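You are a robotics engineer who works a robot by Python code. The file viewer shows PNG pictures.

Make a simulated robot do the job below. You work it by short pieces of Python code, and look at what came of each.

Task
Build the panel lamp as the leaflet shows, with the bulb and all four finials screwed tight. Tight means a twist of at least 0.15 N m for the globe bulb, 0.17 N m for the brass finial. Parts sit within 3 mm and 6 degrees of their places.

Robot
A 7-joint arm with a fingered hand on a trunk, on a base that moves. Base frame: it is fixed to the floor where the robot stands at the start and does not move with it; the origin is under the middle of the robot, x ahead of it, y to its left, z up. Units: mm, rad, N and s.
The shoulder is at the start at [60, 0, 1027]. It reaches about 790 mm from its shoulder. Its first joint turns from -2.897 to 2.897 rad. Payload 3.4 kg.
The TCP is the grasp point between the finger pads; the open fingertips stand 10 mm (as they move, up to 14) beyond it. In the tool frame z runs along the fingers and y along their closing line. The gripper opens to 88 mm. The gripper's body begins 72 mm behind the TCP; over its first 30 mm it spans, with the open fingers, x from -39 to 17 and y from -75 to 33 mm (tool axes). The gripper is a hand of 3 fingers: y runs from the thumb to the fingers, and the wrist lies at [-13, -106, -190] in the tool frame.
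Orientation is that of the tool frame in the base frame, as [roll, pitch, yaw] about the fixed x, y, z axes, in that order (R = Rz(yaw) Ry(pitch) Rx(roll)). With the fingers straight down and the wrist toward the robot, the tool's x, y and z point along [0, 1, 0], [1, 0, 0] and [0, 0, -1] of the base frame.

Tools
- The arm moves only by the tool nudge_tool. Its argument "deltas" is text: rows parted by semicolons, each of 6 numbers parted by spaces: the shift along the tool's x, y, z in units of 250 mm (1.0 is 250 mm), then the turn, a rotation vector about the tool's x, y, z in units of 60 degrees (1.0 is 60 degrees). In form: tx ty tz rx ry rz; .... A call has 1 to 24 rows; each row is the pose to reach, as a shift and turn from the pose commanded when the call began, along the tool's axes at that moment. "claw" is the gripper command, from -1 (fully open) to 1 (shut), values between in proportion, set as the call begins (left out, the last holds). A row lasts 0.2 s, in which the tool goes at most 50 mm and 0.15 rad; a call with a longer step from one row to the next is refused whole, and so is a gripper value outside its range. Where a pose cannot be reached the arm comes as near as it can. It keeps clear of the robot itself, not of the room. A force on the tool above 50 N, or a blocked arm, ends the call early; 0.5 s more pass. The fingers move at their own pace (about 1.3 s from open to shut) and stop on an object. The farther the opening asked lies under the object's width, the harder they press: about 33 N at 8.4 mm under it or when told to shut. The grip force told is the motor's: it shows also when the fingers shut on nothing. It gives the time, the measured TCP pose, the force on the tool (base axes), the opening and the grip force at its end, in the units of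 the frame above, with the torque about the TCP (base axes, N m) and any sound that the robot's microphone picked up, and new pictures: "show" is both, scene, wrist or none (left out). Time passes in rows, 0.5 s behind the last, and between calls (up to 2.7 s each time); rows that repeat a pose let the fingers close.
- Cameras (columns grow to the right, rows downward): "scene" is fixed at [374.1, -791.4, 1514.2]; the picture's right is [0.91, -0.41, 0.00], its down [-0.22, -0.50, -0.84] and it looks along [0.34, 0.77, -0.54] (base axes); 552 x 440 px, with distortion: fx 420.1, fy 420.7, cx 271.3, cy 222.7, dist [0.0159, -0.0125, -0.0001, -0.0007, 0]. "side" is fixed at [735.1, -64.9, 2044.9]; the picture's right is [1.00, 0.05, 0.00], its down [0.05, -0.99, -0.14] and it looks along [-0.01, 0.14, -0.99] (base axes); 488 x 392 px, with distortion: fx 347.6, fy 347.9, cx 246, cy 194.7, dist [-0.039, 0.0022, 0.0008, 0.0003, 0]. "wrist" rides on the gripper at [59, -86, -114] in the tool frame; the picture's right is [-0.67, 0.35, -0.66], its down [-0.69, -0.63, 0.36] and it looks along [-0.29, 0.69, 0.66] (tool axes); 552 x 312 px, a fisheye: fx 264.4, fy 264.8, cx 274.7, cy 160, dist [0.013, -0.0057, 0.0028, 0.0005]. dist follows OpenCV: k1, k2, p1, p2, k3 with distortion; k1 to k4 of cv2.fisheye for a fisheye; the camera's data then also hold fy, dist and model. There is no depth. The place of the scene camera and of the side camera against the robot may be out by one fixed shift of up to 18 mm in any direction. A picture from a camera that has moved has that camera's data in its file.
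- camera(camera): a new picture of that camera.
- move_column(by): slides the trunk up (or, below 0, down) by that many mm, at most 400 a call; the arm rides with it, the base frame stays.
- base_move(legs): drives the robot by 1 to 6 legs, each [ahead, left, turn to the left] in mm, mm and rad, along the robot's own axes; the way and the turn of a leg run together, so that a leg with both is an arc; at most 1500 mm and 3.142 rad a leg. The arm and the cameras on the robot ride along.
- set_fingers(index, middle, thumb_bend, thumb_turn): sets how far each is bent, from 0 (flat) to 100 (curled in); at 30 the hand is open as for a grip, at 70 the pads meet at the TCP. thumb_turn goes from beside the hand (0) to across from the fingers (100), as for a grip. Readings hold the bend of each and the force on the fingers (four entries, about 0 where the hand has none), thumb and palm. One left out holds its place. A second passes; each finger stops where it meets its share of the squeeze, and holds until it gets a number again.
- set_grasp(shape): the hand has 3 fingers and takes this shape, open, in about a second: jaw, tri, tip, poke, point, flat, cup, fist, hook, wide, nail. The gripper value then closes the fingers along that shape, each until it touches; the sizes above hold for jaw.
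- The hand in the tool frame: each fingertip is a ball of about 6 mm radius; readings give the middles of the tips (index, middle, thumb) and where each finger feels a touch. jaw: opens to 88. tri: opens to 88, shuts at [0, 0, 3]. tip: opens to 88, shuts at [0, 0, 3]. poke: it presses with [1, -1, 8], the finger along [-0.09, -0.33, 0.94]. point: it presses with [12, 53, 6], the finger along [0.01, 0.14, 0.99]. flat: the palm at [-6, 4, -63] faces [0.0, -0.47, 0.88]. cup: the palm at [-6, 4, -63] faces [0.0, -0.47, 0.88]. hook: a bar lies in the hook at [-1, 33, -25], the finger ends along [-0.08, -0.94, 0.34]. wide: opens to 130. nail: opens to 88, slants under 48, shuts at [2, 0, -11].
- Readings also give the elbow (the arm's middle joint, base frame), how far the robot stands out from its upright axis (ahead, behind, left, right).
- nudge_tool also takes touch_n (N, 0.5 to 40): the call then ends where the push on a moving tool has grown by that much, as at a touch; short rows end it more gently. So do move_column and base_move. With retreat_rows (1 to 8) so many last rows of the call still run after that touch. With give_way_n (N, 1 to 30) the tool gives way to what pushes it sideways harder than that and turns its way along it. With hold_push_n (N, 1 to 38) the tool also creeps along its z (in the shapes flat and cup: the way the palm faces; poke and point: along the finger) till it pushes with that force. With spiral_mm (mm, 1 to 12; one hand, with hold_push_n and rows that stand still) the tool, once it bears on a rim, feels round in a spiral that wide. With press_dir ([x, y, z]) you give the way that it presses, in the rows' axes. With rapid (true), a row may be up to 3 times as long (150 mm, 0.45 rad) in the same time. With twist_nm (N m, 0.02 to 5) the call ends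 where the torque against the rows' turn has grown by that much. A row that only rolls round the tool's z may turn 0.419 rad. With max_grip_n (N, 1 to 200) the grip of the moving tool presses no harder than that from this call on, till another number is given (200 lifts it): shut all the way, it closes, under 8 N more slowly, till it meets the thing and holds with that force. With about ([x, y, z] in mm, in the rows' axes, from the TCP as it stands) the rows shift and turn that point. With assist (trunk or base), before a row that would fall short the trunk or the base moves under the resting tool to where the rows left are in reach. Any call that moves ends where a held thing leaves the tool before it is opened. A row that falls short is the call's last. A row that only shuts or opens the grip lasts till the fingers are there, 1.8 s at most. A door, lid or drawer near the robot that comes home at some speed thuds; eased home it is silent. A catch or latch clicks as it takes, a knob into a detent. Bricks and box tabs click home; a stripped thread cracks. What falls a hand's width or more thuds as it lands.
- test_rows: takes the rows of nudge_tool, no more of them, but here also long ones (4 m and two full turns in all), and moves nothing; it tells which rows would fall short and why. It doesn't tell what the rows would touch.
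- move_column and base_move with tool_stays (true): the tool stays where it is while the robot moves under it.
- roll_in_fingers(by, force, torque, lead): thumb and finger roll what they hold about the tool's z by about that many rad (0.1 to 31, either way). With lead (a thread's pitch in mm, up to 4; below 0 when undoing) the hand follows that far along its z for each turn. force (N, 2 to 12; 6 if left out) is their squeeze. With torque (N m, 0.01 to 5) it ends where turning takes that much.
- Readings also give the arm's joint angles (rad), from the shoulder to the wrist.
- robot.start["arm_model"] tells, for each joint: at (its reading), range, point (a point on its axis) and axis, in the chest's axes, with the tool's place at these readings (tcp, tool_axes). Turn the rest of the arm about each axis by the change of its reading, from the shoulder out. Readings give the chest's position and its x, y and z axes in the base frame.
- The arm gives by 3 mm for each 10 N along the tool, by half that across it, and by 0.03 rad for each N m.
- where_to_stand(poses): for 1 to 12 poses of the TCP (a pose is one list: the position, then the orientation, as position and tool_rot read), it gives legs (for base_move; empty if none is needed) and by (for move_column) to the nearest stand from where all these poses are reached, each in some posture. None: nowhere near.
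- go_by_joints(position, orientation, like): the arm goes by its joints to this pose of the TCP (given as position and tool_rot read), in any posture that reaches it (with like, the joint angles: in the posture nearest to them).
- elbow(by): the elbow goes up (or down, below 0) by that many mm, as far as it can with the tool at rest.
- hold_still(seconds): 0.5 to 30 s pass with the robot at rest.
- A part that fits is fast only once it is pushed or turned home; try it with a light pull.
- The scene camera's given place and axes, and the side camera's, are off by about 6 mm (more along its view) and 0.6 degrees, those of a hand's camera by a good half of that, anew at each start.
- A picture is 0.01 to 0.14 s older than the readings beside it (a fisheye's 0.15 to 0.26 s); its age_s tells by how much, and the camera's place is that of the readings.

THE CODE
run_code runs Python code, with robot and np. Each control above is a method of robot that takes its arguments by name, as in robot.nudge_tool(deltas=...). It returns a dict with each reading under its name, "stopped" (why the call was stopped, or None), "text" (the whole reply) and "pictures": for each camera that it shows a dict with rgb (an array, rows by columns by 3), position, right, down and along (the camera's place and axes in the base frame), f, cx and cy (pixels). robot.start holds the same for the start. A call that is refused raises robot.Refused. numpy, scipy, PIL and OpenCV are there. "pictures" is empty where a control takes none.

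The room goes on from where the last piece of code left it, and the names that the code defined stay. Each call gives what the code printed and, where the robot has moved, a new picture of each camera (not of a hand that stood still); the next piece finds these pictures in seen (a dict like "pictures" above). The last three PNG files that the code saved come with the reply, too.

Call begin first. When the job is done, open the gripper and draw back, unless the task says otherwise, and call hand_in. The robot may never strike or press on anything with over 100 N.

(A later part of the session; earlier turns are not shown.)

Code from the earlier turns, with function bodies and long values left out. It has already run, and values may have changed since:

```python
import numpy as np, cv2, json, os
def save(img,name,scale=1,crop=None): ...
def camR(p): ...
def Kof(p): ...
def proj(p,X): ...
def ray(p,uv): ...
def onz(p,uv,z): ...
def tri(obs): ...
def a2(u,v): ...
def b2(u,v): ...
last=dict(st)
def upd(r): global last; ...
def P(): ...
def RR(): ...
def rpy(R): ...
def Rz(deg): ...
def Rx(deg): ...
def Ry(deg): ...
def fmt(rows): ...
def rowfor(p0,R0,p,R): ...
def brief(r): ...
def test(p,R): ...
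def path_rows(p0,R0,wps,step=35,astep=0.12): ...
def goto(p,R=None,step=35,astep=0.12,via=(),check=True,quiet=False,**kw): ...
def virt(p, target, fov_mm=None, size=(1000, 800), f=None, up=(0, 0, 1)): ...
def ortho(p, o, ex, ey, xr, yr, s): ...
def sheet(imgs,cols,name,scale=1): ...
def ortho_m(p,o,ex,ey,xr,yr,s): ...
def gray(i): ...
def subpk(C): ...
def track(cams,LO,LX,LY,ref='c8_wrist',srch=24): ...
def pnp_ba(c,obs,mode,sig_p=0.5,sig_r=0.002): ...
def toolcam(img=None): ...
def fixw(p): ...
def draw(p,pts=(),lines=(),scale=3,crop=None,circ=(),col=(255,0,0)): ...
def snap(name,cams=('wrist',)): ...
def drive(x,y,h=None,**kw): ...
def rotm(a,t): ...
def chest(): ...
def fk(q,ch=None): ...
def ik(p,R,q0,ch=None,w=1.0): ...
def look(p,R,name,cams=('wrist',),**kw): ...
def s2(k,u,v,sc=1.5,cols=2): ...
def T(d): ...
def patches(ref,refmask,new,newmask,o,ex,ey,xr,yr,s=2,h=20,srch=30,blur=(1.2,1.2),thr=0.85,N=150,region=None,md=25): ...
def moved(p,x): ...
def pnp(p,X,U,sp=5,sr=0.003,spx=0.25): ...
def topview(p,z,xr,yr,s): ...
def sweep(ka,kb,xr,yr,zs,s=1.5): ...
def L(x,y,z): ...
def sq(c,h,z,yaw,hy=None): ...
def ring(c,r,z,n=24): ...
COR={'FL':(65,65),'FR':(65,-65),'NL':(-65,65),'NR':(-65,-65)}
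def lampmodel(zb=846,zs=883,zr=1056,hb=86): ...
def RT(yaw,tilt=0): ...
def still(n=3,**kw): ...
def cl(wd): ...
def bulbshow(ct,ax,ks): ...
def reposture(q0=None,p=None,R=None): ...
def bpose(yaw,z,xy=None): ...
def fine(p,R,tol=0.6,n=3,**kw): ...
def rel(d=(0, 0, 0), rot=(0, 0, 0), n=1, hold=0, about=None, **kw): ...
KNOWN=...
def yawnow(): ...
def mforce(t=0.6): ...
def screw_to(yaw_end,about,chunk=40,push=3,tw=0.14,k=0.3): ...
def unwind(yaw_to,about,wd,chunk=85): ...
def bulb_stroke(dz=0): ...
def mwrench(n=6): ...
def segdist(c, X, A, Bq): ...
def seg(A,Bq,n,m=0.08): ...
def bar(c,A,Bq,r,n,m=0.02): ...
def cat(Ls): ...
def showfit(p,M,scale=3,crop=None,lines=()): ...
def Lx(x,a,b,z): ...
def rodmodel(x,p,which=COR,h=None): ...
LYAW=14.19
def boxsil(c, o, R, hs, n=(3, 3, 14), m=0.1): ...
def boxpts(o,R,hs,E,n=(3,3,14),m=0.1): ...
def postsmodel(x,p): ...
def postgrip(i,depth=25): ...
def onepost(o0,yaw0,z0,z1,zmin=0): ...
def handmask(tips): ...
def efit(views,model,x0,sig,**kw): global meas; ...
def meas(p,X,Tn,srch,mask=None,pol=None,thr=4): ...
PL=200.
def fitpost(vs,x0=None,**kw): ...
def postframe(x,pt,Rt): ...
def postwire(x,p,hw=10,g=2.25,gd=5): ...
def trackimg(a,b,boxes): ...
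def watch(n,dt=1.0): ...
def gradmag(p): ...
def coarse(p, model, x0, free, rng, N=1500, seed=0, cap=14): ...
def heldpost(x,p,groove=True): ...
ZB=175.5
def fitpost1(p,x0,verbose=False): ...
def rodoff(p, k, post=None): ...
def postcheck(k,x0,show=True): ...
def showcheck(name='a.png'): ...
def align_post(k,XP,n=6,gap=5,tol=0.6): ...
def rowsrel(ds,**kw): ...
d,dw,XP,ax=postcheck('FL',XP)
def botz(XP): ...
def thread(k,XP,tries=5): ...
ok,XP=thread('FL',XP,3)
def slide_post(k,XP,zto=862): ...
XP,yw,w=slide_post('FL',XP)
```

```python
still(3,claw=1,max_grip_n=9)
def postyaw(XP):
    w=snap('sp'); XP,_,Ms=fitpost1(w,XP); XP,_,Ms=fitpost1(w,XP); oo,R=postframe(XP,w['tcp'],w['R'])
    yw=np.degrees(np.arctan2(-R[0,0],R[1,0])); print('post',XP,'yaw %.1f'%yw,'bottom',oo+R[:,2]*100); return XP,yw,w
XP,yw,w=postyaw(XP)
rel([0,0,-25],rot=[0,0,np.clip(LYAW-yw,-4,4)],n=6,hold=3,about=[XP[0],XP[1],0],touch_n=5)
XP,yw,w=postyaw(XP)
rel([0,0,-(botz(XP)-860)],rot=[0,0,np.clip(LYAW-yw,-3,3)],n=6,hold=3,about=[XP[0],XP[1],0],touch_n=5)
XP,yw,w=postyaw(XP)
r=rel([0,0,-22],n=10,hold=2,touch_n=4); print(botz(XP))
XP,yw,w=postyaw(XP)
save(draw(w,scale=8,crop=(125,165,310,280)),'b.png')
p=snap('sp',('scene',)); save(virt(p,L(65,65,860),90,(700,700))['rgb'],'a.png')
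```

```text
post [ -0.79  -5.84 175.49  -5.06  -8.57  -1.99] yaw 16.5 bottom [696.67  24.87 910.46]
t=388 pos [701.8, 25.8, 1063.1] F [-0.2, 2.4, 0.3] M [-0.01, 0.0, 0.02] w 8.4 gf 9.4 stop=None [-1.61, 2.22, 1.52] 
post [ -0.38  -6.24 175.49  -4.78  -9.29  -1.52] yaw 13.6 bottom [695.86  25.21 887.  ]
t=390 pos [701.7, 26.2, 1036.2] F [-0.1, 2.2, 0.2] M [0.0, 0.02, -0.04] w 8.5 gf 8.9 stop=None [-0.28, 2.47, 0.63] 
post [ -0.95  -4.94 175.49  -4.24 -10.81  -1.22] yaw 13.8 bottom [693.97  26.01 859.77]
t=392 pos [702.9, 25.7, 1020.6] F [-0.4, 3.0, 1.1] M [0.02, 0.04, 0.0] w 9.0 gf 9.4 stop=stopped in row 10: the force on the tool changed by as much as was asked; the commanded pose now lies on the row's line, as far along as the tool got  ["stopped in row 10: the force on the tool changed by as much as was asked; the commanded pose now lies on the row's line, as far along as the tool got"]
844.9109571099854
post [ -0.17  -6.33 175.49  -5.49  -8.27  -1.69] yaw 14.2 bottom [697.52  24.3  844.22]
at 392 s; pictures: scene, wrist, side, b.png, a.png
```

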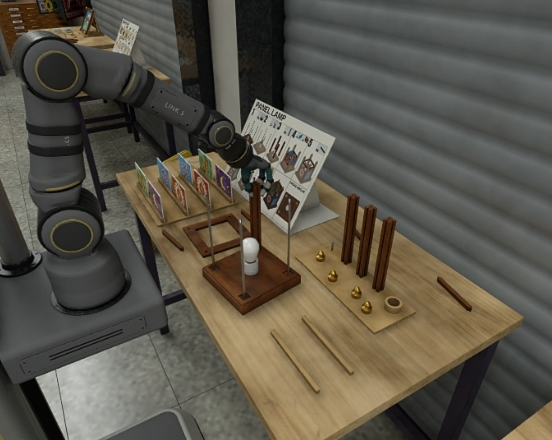

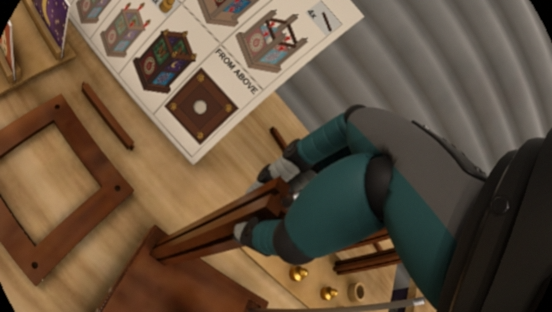

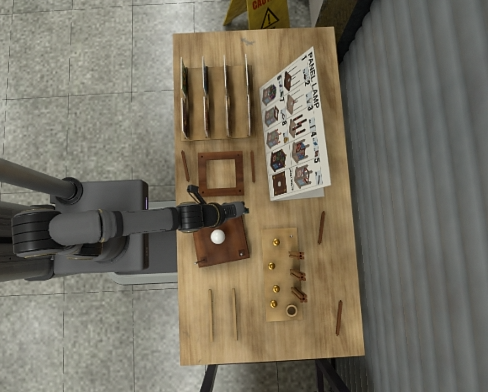

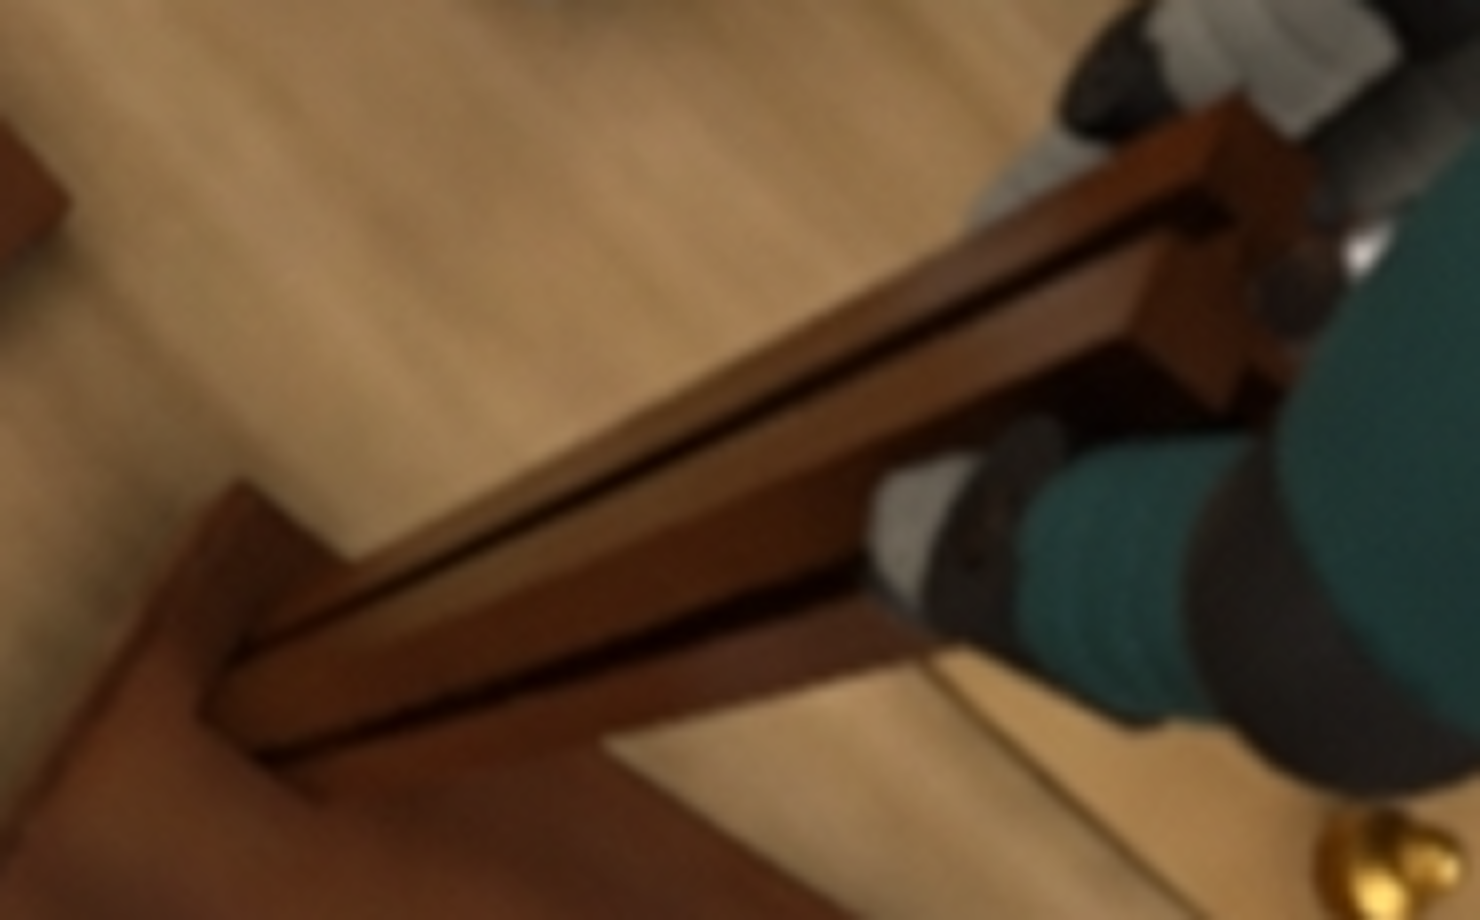

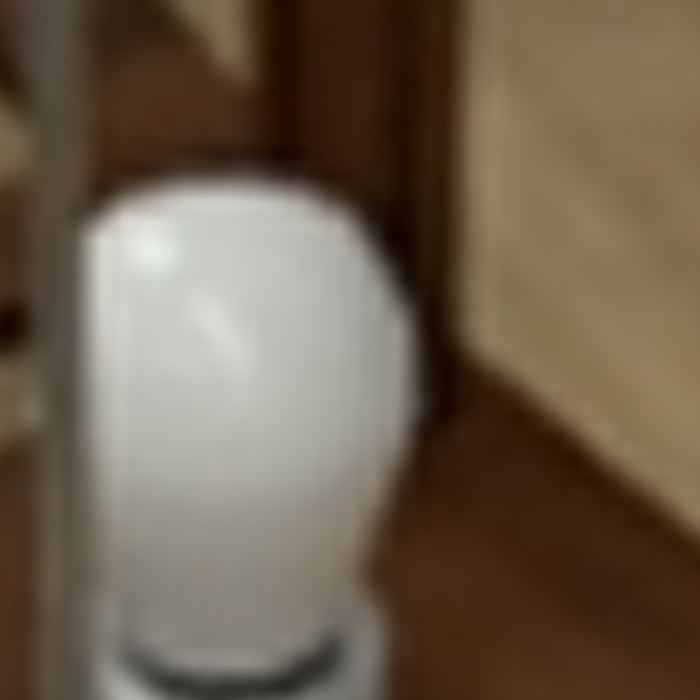

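```python
r=rel(n=6,hold_push_n=3,press=[0,0,-1]); print(botz(XP))
rel([0,0,0.8])
r=upd(robot.set_fingers(index=80,middle=80,thumb_bend=80)); print(brief(r),r['fingertips'],r['finger forces'],r['bend'],r['shape'])
watch(12)
```

```text
t=393 pos [702.9, 25.6, 1020.5] F [-1.0, 3.0, 2.1] M [-0.01, 0.01, 0.0] w 9.0 gf 9.2 stop=None [-0.68, 2.76, 1.93] 
844.8144449556579
t=394 pos [702.9, 25.6, 1020.5] F [-0.2, 2.9, 1.8] M [0.03, 0.02, -0.01] w 9.0 gf 9.6 stop=None  
t=395 pos [702.9, 26.2, 1018.9] F [1.5, 1.7, 2.0] M [-0.02, 0.04, -0.02] w 10.7 gf 5.9 stop=None [[4.7, 8.6, 3.5], [-9.6, 8.5, 3.1], [0.2, -17.4, 2.5]] [0.3, 3.2, 0.0, 0.1, 8.8, 0.1] [67.0, 69.0, 63.0, 100.0] fingers
[ 0.1  -0.09  0.71 -1.11 -0.02 -0.03] [[4.7, 8.6, 3.5], [-9.6, 8.5, 3.1], [0.2, -17.4, 2.5]] 5.9 [0.4, 3.3, 0.1, 0.1, 8.6, 0.0] [67.0, 69.0, 63.0, 100.0]
[ 0.09 -0.08  0.74 -1.12 -0.03 -0.04] [[4.7, 8.6, 3.5], [-9.6, 8.5, 3.1], [0.2, -17.4, 2.5]] 5.7 [0.4, 3.2, 0.0, 0.0, 8.6, 0.0] [67.0, 69.0, 63.0, 100.0]
[ 0.08 -0.1   0.74 -1.1  -0.03 -0.04] [[4.7, 8.6, 3.5], [-9.6, 8.5, 3.1], [0.2, -17.4, 2.5]] 5.7 [0.3, 3.1, 0.0, 0.0, 8.6, 0.0] [67.0, 69.0, 63.0, 100.0]
[ 0.08 -0.09  0.74 -1.09 -0.04 -0.06] [[4.7, 8.6, 3.5], [-9.6, 8.5, 3.1], [0.2, -17.4, 2.5]] 6.4 [0.4, 3.2, 0.0, 0.0, 8.7, 0.0] [67.0, 69.0, 63.0, 100.0]
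[ 0.07 -0.1   0.75 -1.1  -0.04 -0.06] [[4.7, 8.6, 3.5], [-9.6, 8.5, 3.1], [0.2, -17.4, 2.5]] 6.3 [0.3, 3.1, 0.0, 0.0, 8.5, 0.0] [67.0, 69.0, 63.0, 100.0]
[ 0.17 -0.15  0.77 -1.09 -0.04 -0.07] [[4.7, 8.6, 3.5], [-9.6, 8.5, 3.1], [0.2, -17.4, 2.5]] 6.4 [0.3, 3.1, 0.0, 0.0, 8.6, 0.0] [67.0, 69.0, 63.0, 100.0]
[ 0.08 -0.11  0.78 -1.1  -0.05 -0.07] [[4.7, 8.6, 3.5], [-9.6, 8.5, 3.1], [0.2, -17.4, 2.5]] 5.8 [0.3, 3.1, 0.0, 0.0, 8.6, 0.0] [67.0, 69.0, 63.0, 100.0]
[ 0.09 -0.09  0.78 -1.11 -0.05 -0.06] [[4.7, 8.6, 3.5], [-9.6, 8.5, 3.1], [0.2, -17.4, 2.5]] 6.5 [0.4, 3.0, 0.0, 0.0, 8.6, 0.0] [67.0, 69.0, 63.0, 100.0]
[ 0.08 -0.11  0.78 -1.12 -0.06 -0.07] [[4.7, 8.6, 3.5], [-9.6, 8.5, 3.1], [0.2, -17.4, 2.5]] 5.8 [0.2, 3.1, 0.0, 0.1, 8.6, 0.0] [67.0, 69.0, 63.0, 100.0]
[ 0.18 -0.14  0.77 -1.11 -0.06 -0.07] [[4.7, 8.6, 3.5], [-9.6, 8.5, 3.1], [0.2, -17.4, 2.5]] 5.9 [0.4, 3.1, 0.0, 0.0, 8.6, 0.0] [67.0, 69.0, 63.0, 100.0]
[ 0.16 -0.16  0.8  -1.11 -0.07 -0.07] [[4.7, 8.6, 3.5], [-9.6, 8.5, 3.1], [0.2, -17.4, 2.5]] 5.4 [0.4, 3.0, 0.0, 0.0, 8.6, 0.0] [67.0, 69.0, 63.0, 100.0]
[ 0.09 -0.11  0.75 -1.12 -0.06 -0.06] [[4.7, 8.6, 3.5], [-9.6, 8.5, 3.1], [0.2, -17.4, 2.5]] 6.0 [0.3, 3.1, 0.1, 0.0, 8.7, 0.1] [67.0, 69.0, 63.0, 100.0]
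at 407 s; pictures: scene, wrist, side
```

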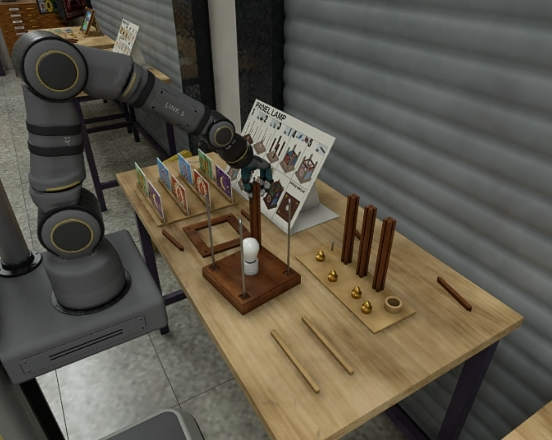

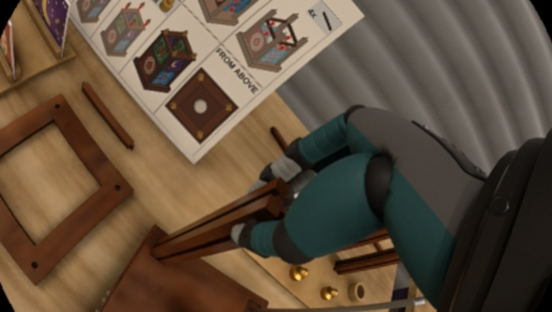

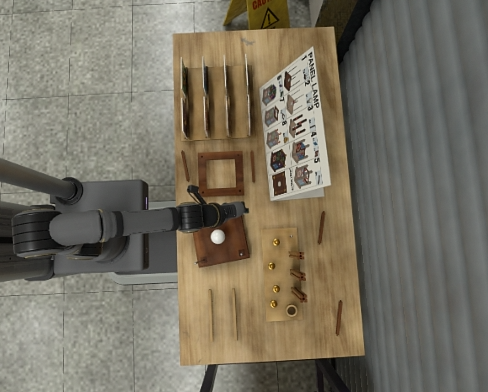

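```python
still(4,claw=cl(50)); print(last['shape'],last['fingertips'])
rel([-2,0,0])
goto(P()+[0,0,75],RT(LYAW),step=15,touch_n=3)
upd(robot.hold_still(seconds=0.5)); w=snap('s1',('wrist','scene'))
sheet([draw(virt(w['wrist'],L(65,65,1045),60,(600,600)),lines=[sq(L(65,65,0),10,1045,LYAW),ring(L(65,65,0),2.9,1057)],scale=1),draw(virt(w['scene'],L(65,65,1045),60,(600,600)),lines=[sq(L(65,65,0),10,1045,LYAW),ring(L(65,65,0),2.9,1057)],scale=1)],2,'a.png')
def pick_post(i):
    pg,Rg=postgrip(i); pg=pg+[-1.2,-0.8,0]
    goto(pg+[0,0,100],Rg,claw=cl(50))
    goto(pg,Rg,step=12,touch_n=3)
    upd(robot.hold_still(seconds=0.5)); w=snap('g1')
    x,cs,Ms=efit([w],lambda x,p:heldpost([x[0],x[1],x[2],x[0],x[1],x[3]],p),[-1,0,175.5,0],[2,2,1,0.5],srchs=(3,2,1.2))
    save(draw(w,lines=postwire([x[0],x[1],x[2],x[0],x[1],x[3]],w),scale=7,crop=(125,165,310,280)),'b.png')
    return x
x=pick_post(1)
```

```text
jaw [[4.3, 30.1, 2.7], [-9.7, 30.7, 3.1], [0.5, -32.5, 3.4]]
t=409 pos [699.5, 24.7, 1017.8] F [0.0, 0.9, 0.0] M [-0.05, -0.02, 0.0] w 50.8 gf 0.0 stop=None  
t=413 pos [701.0, 25.3, 1094.4] F [0.0, -0.2, 0.0] M [-0.03, 0.01, 0.0] w 50.8 gf 0.2 stop=None err [1.5 0.6 1.6] 0.007
t=416 pos [898.6, -98.9, 1098.5] F [0.2, 0.1, 0.1] M [0.01, 0.02, 0.0] w 50.8 gf 0.1 stop=None err [ 0.5 -1.6 -0.5] 0.004
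t=420 pos [896.8, -96.8, 1000.6] F [0.1, 0.7, 0.5] M [0.0, -0.01, 0.0] w 50.8 gf 0.0 stop=None err [-1.3  0.5  1.6] 0.004
fit [ -1.51   1.89 175.23  -1.1 ] +- [0.17 0.28 1.   0.55] n 99 med 0.24 px
at 421 s; pictures: scene, wrist, side, a.png, b.png
```

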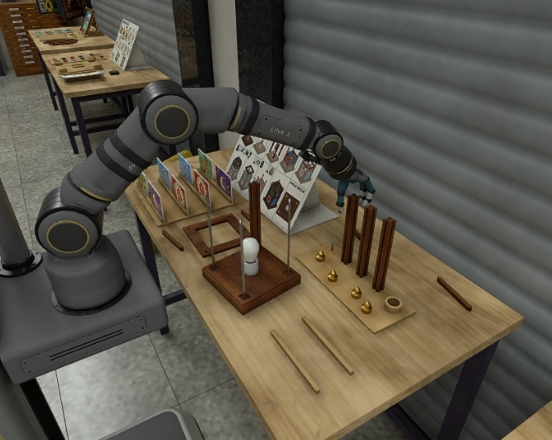

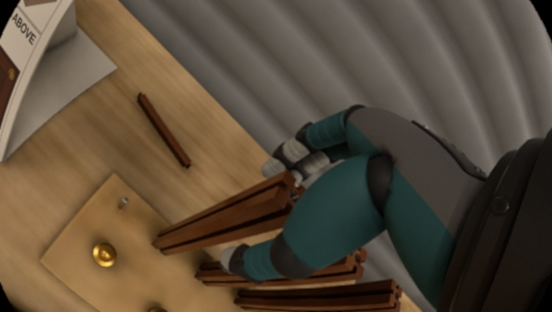

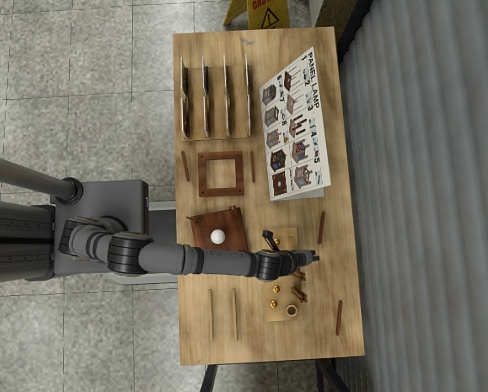

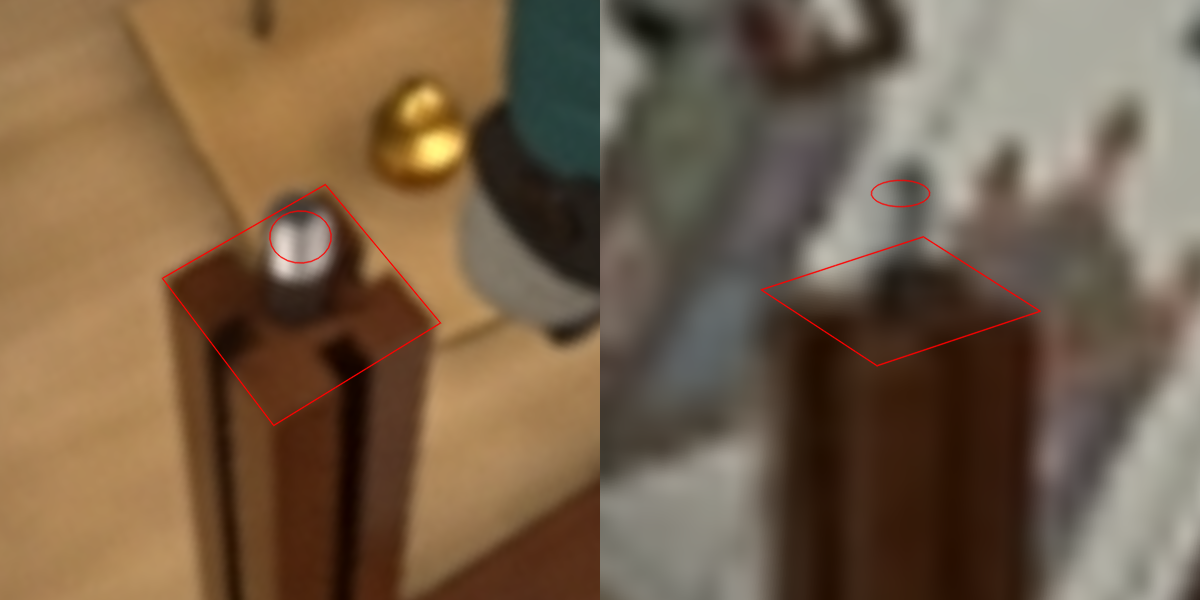

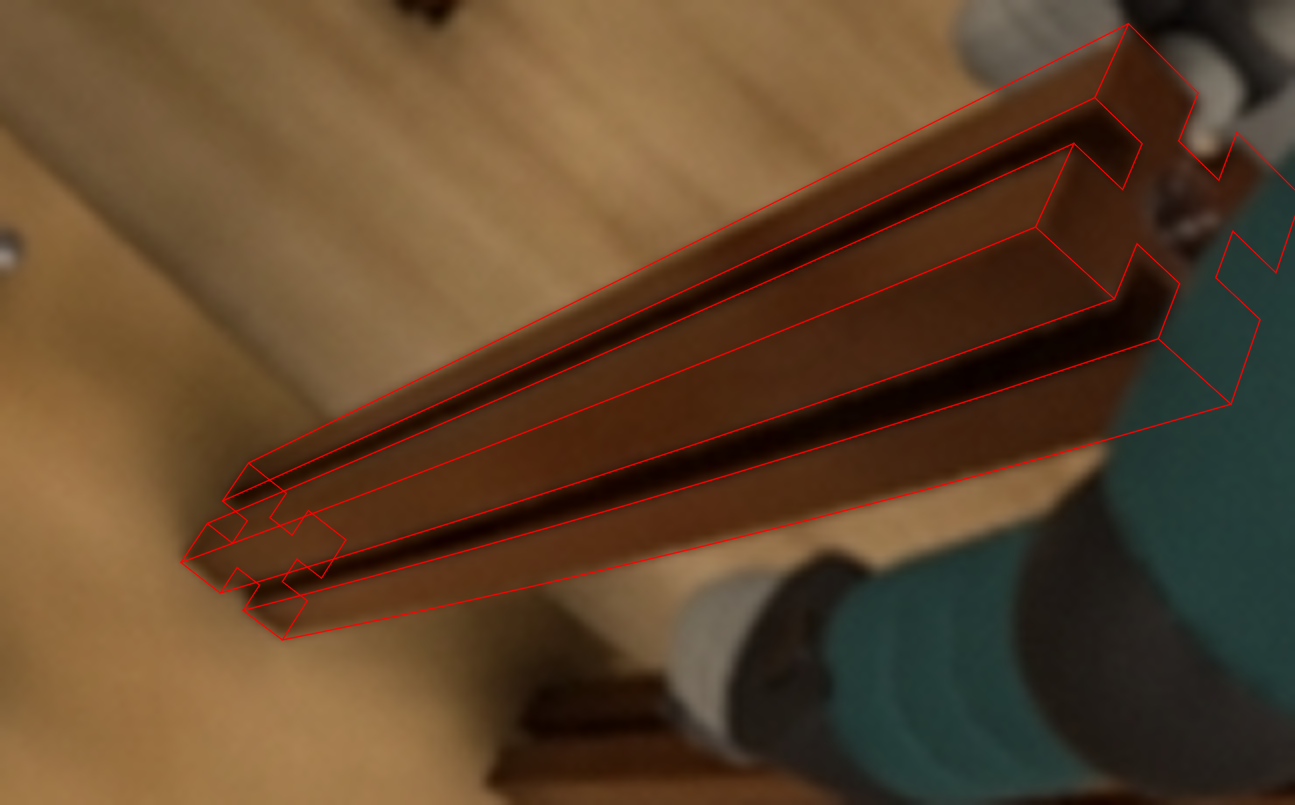

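```python
def grip_post(x):
    rel(RR()@[x[0]+1,x[1]+1.0,0],hold=1)
    still(3,claw=cl(27),max_grip_n=18)
    r=upd(robot.set_fingers(index=80,middle=80,thumb_bend=80)); still(2); print(brief(last),last['fingertips'],last['finger forces'],last['bend'])
grip_post(x)
rel([0,0,12],n=3); print(mforce(),last['finger forces'])
if last['finger forces'][4]>3:
    rel([0,0,35],n=5)
    watch(8)
```

```text
t=421 pos [900.5, -97.3, 999.5] F [-0.2, 0.3, 0.5] M [0.0, -0.01, -0.01] w 50.8 gf 0.0 stop=None  
t=424 pos [900.2, -97.3, 999.4] F [-1.1, -0.4, -0.4] M [-0.03, 0.04, -0.01] w 8.2 gf 19.1 stop=None [[8.1, 9.7, 2.1], [-7.9, 9.5, -0.7], [1.2, -11.8, 3.3]] [8.4, 7.9, 0.1, 0.0, 20.8, 0.0] [68.0, 70.0, 65.0, 100.0]
t=425 pos [900.2, -96.7, 1011.6] F [-0.9, -0.1, -1.1] M [-0.03, 0.06, -0.02] w 8.1 gf 18.9 stop=None  
[-0.49  0.01 -0.29] [8.4, 8.1, 0.1, 0.0, 21.1, 0.0]
t=427 pos [900.0, -98.4, 1046.8] F [-1.1, -1.0, -0.1] M [0.01, 0.02, -0.01] w 8.1 gf 18.8 stop=None  
[-0.29  0.07 -0.22  0.13 -0.01  0.  ] [[8.1, 9.7, 2.1], [-7.9, 9.5, -0.7], [1.2, -11.8, 3.3]] 19.0 [8.8, 8.1, 0.0, 0.1, 21.3, 0.0] [68.0, 70.0, 65.0, 100.0]
[-0.25  0.07 -0.22  0.13 -0.02 -0.01] [[8.1, 9.7, 2.1], [-7.9, 9.5, -0.7], [1.2, -11.8, 3.3]] 18.7 [8.9, 8.0, 0.0, 0.0, 21.4, 0.0] [68.0, 70.0, 65.0, 100.0]
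[-0.3   0.05 -0.21  0.13 -0.01 -0.  ] [[8.1, 9.7, 2.1], [-7.9, 9.5, -0.7], [1.2, -11.8, 3.3]] 18.8 [8.9, 8.1, 0.0, 0.1, 21.3, 0.0] [68.0, 70.0, 65.0, 100.0]
[-0.26  0.06 -0.21  0.15 -0.01  0.  ] [[8.1, 9.7, 2.1], [-7.9, 9.5, -0.7], [1.2, -11.8, 3.3]] 19.1 [8.8, 8.2, 0.0, 0.0, 21.3, 0.0] [68.0, 70.0, 65.0, 100.0]
[-0.26  0.05 -0.22  0.14 -0.02 -0.  ] [[8.1, 9.7, 2.1], [-7.9, 9.5, -0.7], [1.2, -11.8, 3.3]] 18.9 [8.9, 8.1, 0.0, 0.0, 21.3, 0.0] [68.0, 70.0, 65.0, 100.0]
[-0.24  0.06 -0.22  0.15 -0.01 -0.01] [[8.1, 9.7, 2.1], [-7.9, 9.5, -0.7], [1.2, -11.8, 3.3]] 19.3 [8.9, 8.0, 0.1, 0.1, 21.2, 0.0] [68.0, 70.0, 65.0, 100.0]
[-0.3   0.06 -0.23  0.15 -0.02 -0.01] [[8.1, 9.7, 2.1], [-7.9, 9.5, -0.7], [1.2, -11.8, 3.3]] 18.9 [8.9, 8.1, 0.1, 0.1, 21.2, 0.0] [68.0, 70.0, 65.0, 100.0]
[-0.31  0.06 -0.23  0.16 -0.02 -0.02] [[8.1, 9.7, 2.1], [-7.9, 9.5, -0.7], [1.2, -11.8, 3.3]] 18.9 [8.9, 8.0, 0.0, 0.1, 21.2, 0.0] [68.0, 70.0, 65.0, 100.0]
at 435 s; pictures: scene, wrist, side
```

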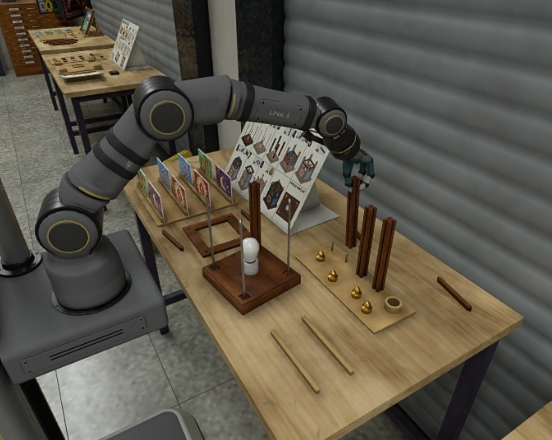

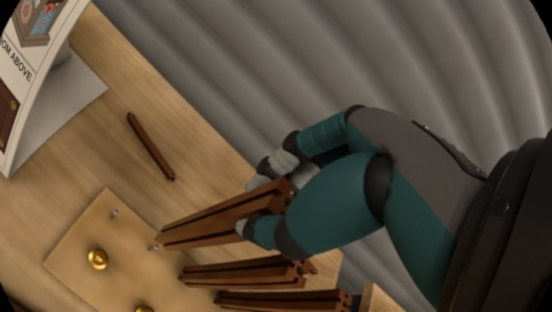

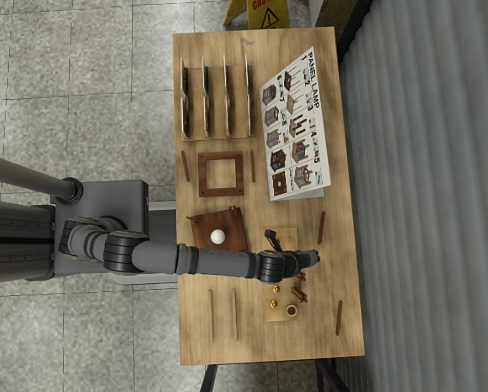

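```python
goto([850,-80,1150],RT(8),step=25)
goto([800,-70,1265],RT(LYAW),step=25)
def initpost():
    upd(robot.hold_still(seconds=0.5)); w=snap('ip'); tips=w['tips']; y0=(tips[0,1]/2+tips[1,1]/2+tips[2,1])/2
    x=coarse(w,heldpost,[0,y0,ZB,0,y0,0],(0,1,3,4),(3,3,12,12),N=4000)
    for i in range(2): x,_,Ms=fitpost1(w,x,verbose=True)
    save(draw(w,lines=postwire(x,w),scale=7,crop=(125,165,310,280)),'b.png'); return x
XP=initpost()
```

```text
t=437 pos [850.1, -78.9, 1151.8] F [-0.3, 0.2, -0.6] M [0.0, 0.0, 0.04] w 8.1 gf 18.9 stop=None err [0.1 1.1 1.8] 0.004
t=439 pos [800.3, -70.7, 1264.1] F [0.5, -0.9, -0.7] M [-0.02, -0.03, -0.02] w 8.1 gf 19.1 stop=None err [ 0.3 -0.7 -0.9] 0.008
fit [ -0.27  -3.82 175.5   -1.17  10.3   -0.3 ] +- [0.54 0.85 0.05 0.16 0.17 0.52] n 90 med 0.20 px
fit [ -0.04  -4.16 175.5   -1.18  10.31  -0.32] +- [0.42 0.67 0.05 0.16 0.17 0.5 ] n 90 med 0.20 px
at 439 s; pictures: scene, wrist, side, b.png
```

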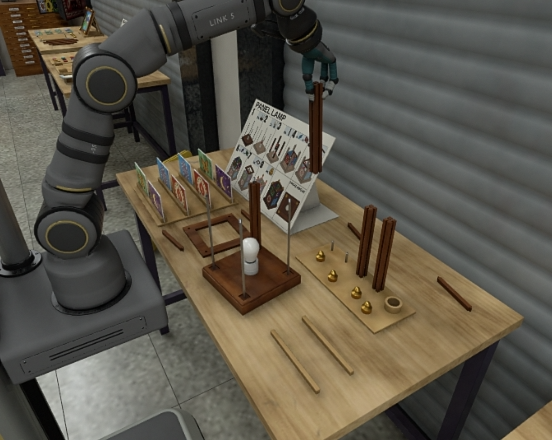

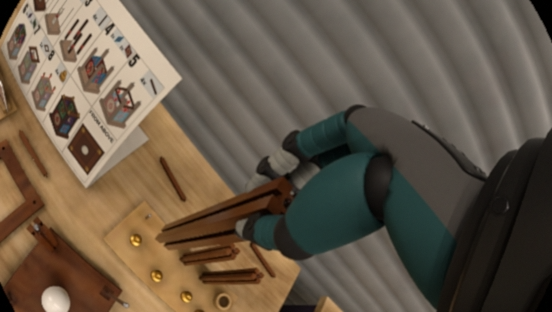

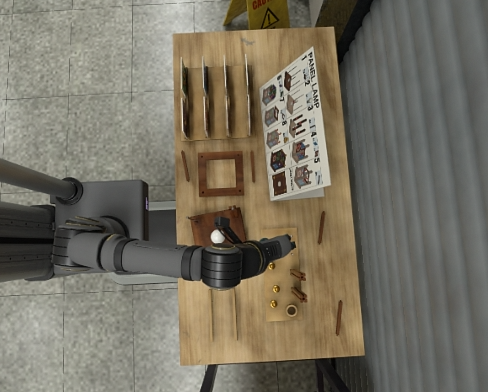

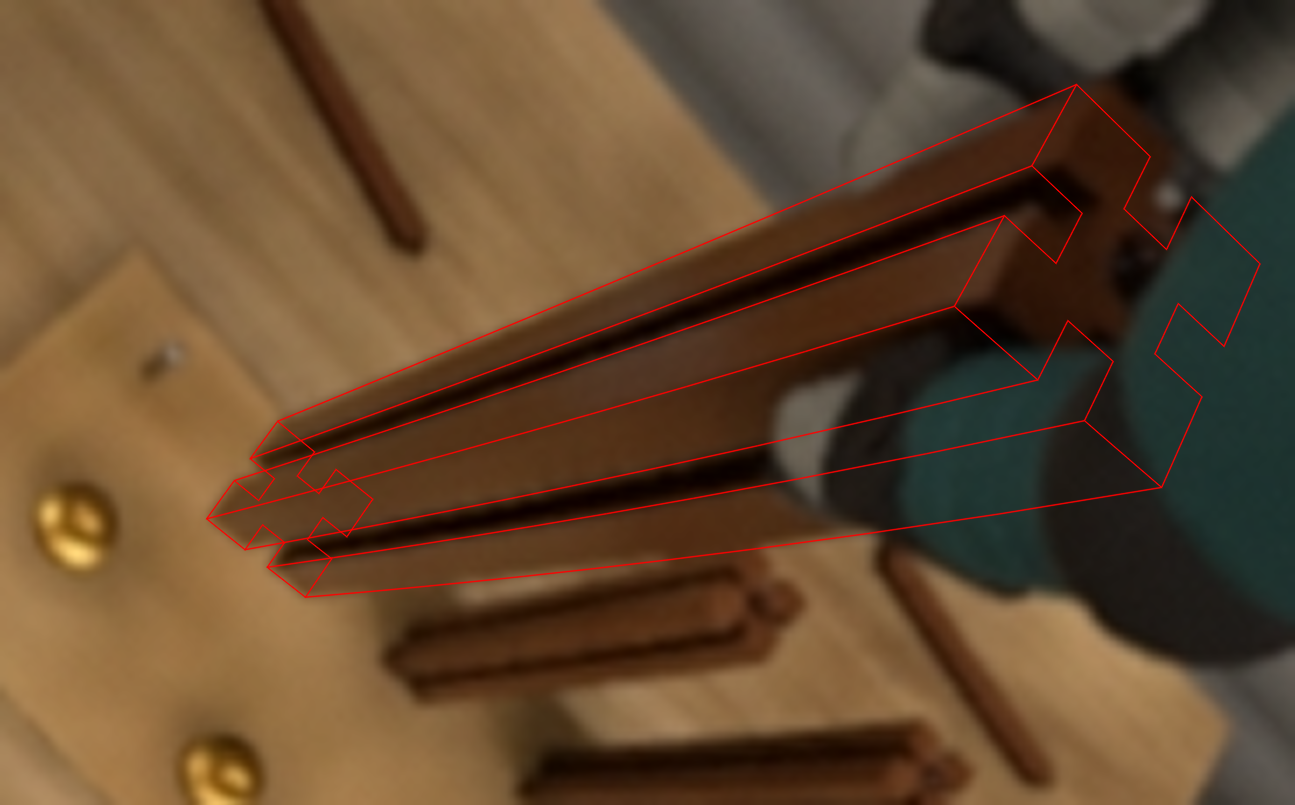

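```python
RTIP=1057.
def postcheck(k,x0,show=True):
    o=snap('pc',('wrist','scene')); A=[];b=[];ims=[];ta=[]
    for c_ in('wrist','scene'):
        p=o[c_]; x,_,Ms=fitpost1(p,x0); oo,R=postframe(x,p['tcp'],p['R']); bot=oo+R[:,2]*PL/2
        rod,e,M2=rodoff(p,k,[(oo-R[:,2]*PL/2,bot,14.5)]+OCC)
        A.append(e[:2]); b.append((rod-bot)@e); ta.append(R[:,2]@e)
        if c_=='wrist': x0=x; xw=x; dw=(rod-bot); nr=M2[2].sum()
        if show:
            M=[np.r_[Ms[0][0],M2[0]],None,np.r_[Ms[0][2],M2[2]]]; u=proj(p,bot)[0].astype(int)
            ims.append((p,M,(u[0]-55,u[1]-70,u[0]+125,u[1]+50) if c_=='wrist' else (u[0]-25,u[1]-60,u[0]+25,u[1]+60)))
    A=np.array(A); d=np.linalg.solve(A,np.array(b)); ax=np.r_[np.linalg.solve(A,np.array(ta)),-1]
    print('post',xw,'need',d,'wrist only',dw,'tilt deg',np.degrees(ax[:2]),'rod pts',nr,M2[2].sum(),'det %.2f'%np.linalg.det(A))
    postcheck.ims=ims
    return d,dw,xw,ax
OCC=[]
def hover_post(k,XP,yaw=None):
    yaw=LYAW if yaw is None else yaw
    _,Rl=postframe(XP,np.zeros(3),np.eye(3)); Rp=RT(yaw)@Rl.T; b=np.array([XP[3],XP[4],XP[2]])
    goto(L(*COR[k],1068)-Rp@b,Rp,step=20,via=[(L(*COR[k],1085)-Rp@b,Rp)])
    upd(robot.hold_still(seconds=0.5))
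hover_post('FR',XP)
ok,XP=thread('FR',XP,3); print(ok); showcheck()
```

```text
t=441 pos [731.4, -99.5, 1242.4] F [0.4, 0.0, -0.6] M [0.0, -0.02, 0.01] w 8.1 gf 18.8 stop=None err [-1.2  0.4 -1.4] 0.005
post [  0.46  -5.   175.5   -1.25  10.42  -0.24] need [ 1.75 -0.92] wrist only [  0.55  -0.4  -10.17] tilt deg [-0.31  0.34] rod pts 33 60 det 1.00
t=442 pos [732.8, -100.7, 1236.1] F [-0.5, 0.7, 0.3] M [-0.01, -0.02, 0.02] w 8.2 gf 18.8 stop=None  
post [  0.53  -5.1  175.49  -1.27  10.44  -0.22] need [-0.18 -0.45] wrist only [-1.77  0.24 -3.11] tilt deg [-0.1   0.35] rod pts 41 60 det 1.00
t=443 pos [733.3, -101.0, 1219.1] F [-0.9, -0.3, 0.0] M [-0.01, 0.0, 0.03] w 8.2 gf 18.7 stop=None  
bottom z 1043.3
True
at 443 s; pictures: scene, wrist, side, a.png
```

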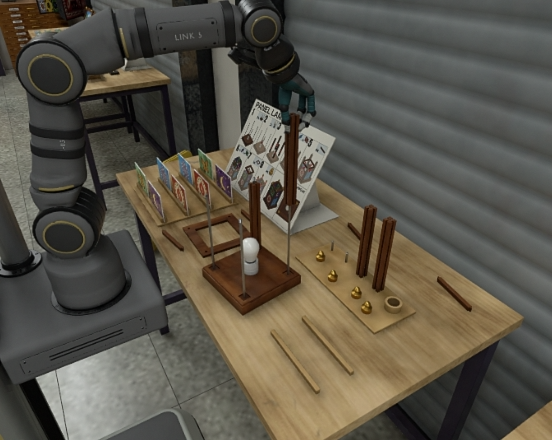

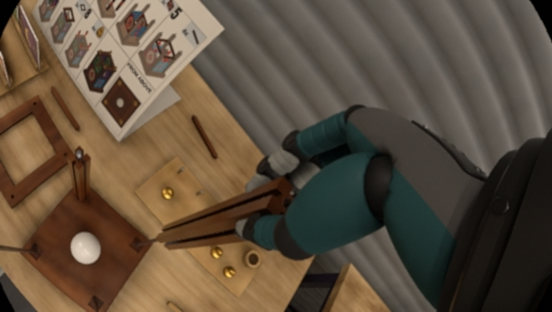

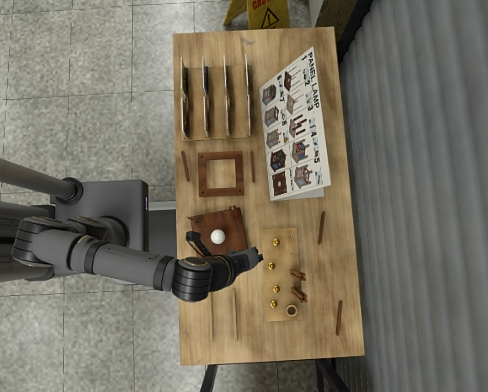

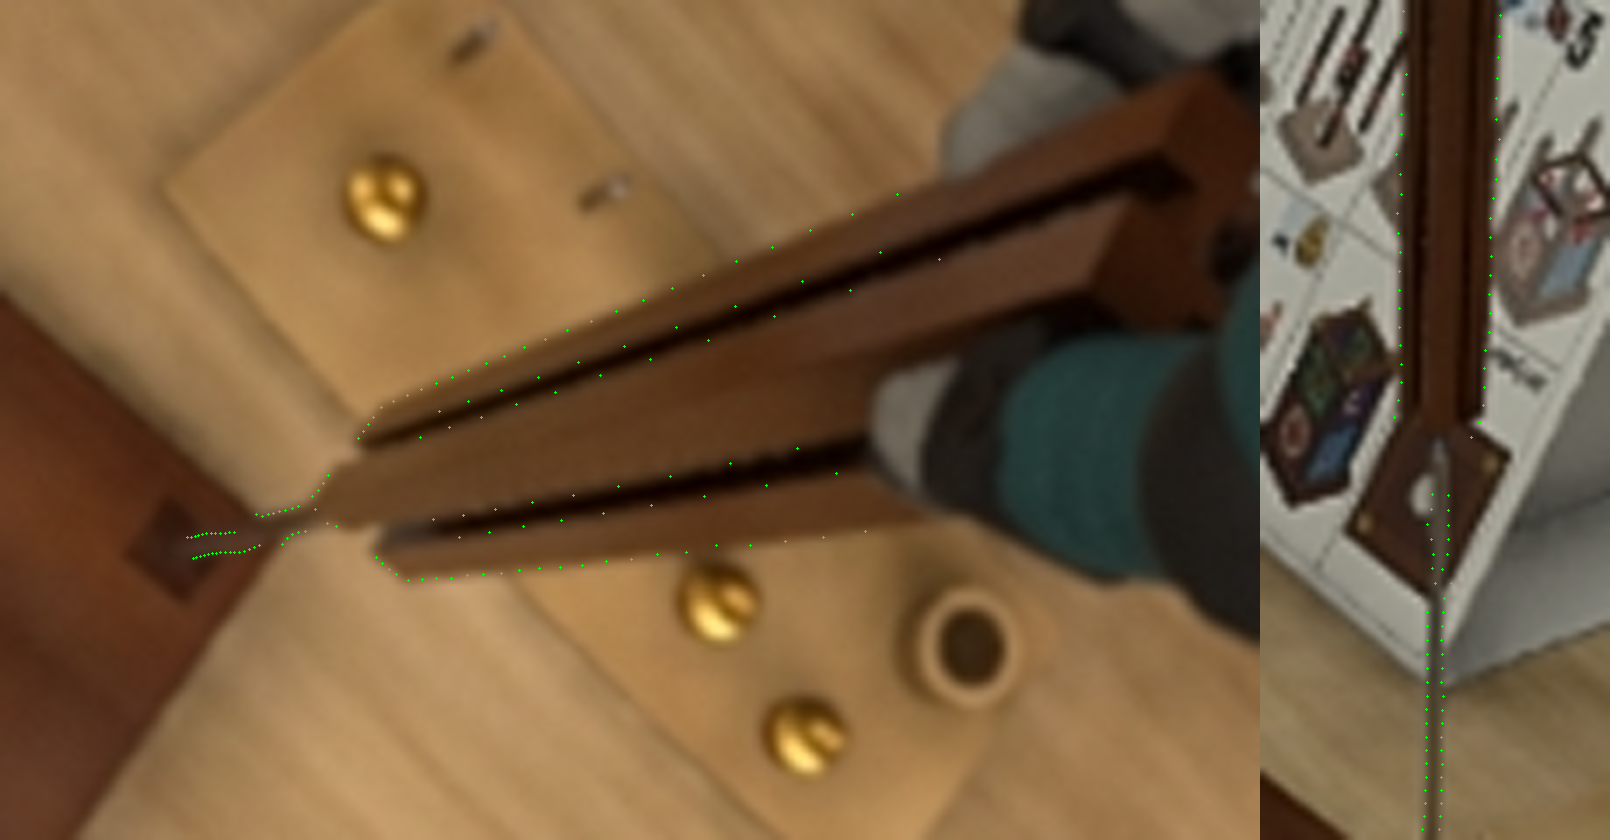

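```python
def slide(XP,yawref=None):
    yawref=LYAW if yawref is None else yawref
    last['mean force']=[0,0,0]
    while botz(XP)>863:
        F=np.array(last.get('mean force',[0,0,0])); s=np.clip(0.35*F,-1,1)
        dz=min(45,botz(XP)-860)
        r=rel([s[0],s[1],-dz],n=int(np.ceil(dz/5)),hold=3,touch_n=5)
        if r['stopped']: return False,XP
    XP,yw,w=postyaw(XP)
    if abs(yw-yawref)>0.8: rel(rot=[0,0,np.clip(yawref-yw,-3,3)],n=2,about=[XP[0],XP[1],0])
    r=rel([0,0,-22],n=10,hold=2,touch_n=4); print('bottom',botz(XP))
    r=rel(n=6,hold_push_n=3,press=[0,0,-1]); print('bottom',botz(XP))
    return botz(XP)<847.5,XP
ok,XP=slide(XP); print(ok)
w=snap('sp'); save(draw(w,scale=8,crop=(125,165,310,280)),'b.png')
```

```text
t=446 pos [733.3, -100.7, 1173.7] F [0.5, -1.0, -0.4] M [-0.02, 0.01, 0.02] w 8.2 gf 19.4 stop=None [-0.22, -0.09, -0.21] 
t=448 pos [732.6, -101.2, 1128.4] F [0.3, 1.2, -0.7] M [-0.02, 0.02, 0.02] w 7.7 gf 17.6 stop=None [-0.2, 0.46, 0.01] 
t=451 pos [732.2, -101.2, 1084.7] F [0.2, 2.7, 1.7] M [-0.01, 0.03, -0.01] w 7.5 gf 18.0 stop=None [-0.74, 2.6, 1.31] 
t=454 pos [732.5, -100.0, 1037.9] F [-0.1, 0.4, -0.6] M [-0.03, 0.07, 0.01] w 7.4 gf 17.6 stop=None [-0.19, 0.24, -0.64] 
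post [ -1.48  -3.2  175.5    1.01   6.5   -1.26] yaw 15.2 bottom [724.82 -99.29 861.9 ]
t=454 pos [732.8, -99.8, 1037.7] F [0.5, 0.0, 0.0] M [0.0, 0.03, -0.02] w 7.4 gf 17.2 stop=None  
t=457 pos [732.4, -100.1, 1018.3] F [0.6, -0.7, 0.5] M [0.02, 0.02, -0.02] w 7.1 gf 17.7 stop=stopped in row 12: the force on the tool changed by as much as was asked; the commanded pose now lies on the row's line, as far along as the tool got [0.31, 0.86, 2.88] ["stopped in row 12: the force on the tool changed by as much as was asked; the commanded pose now lies on the row's line, as far along as the tool got"]
bottom 842.8700410005066
t=459 pos [732.6, -100.0, 1018.3] F [-1.3, -0.4, 3.2] M [0.01, 0.07, -0.04] w 7.1 gf 18.2 stop=None [-0.45, 0.65, 2.55] 
bottom 842.8700410005066
True
at 459 s; pictures: scene, wrist, side, b.png
```

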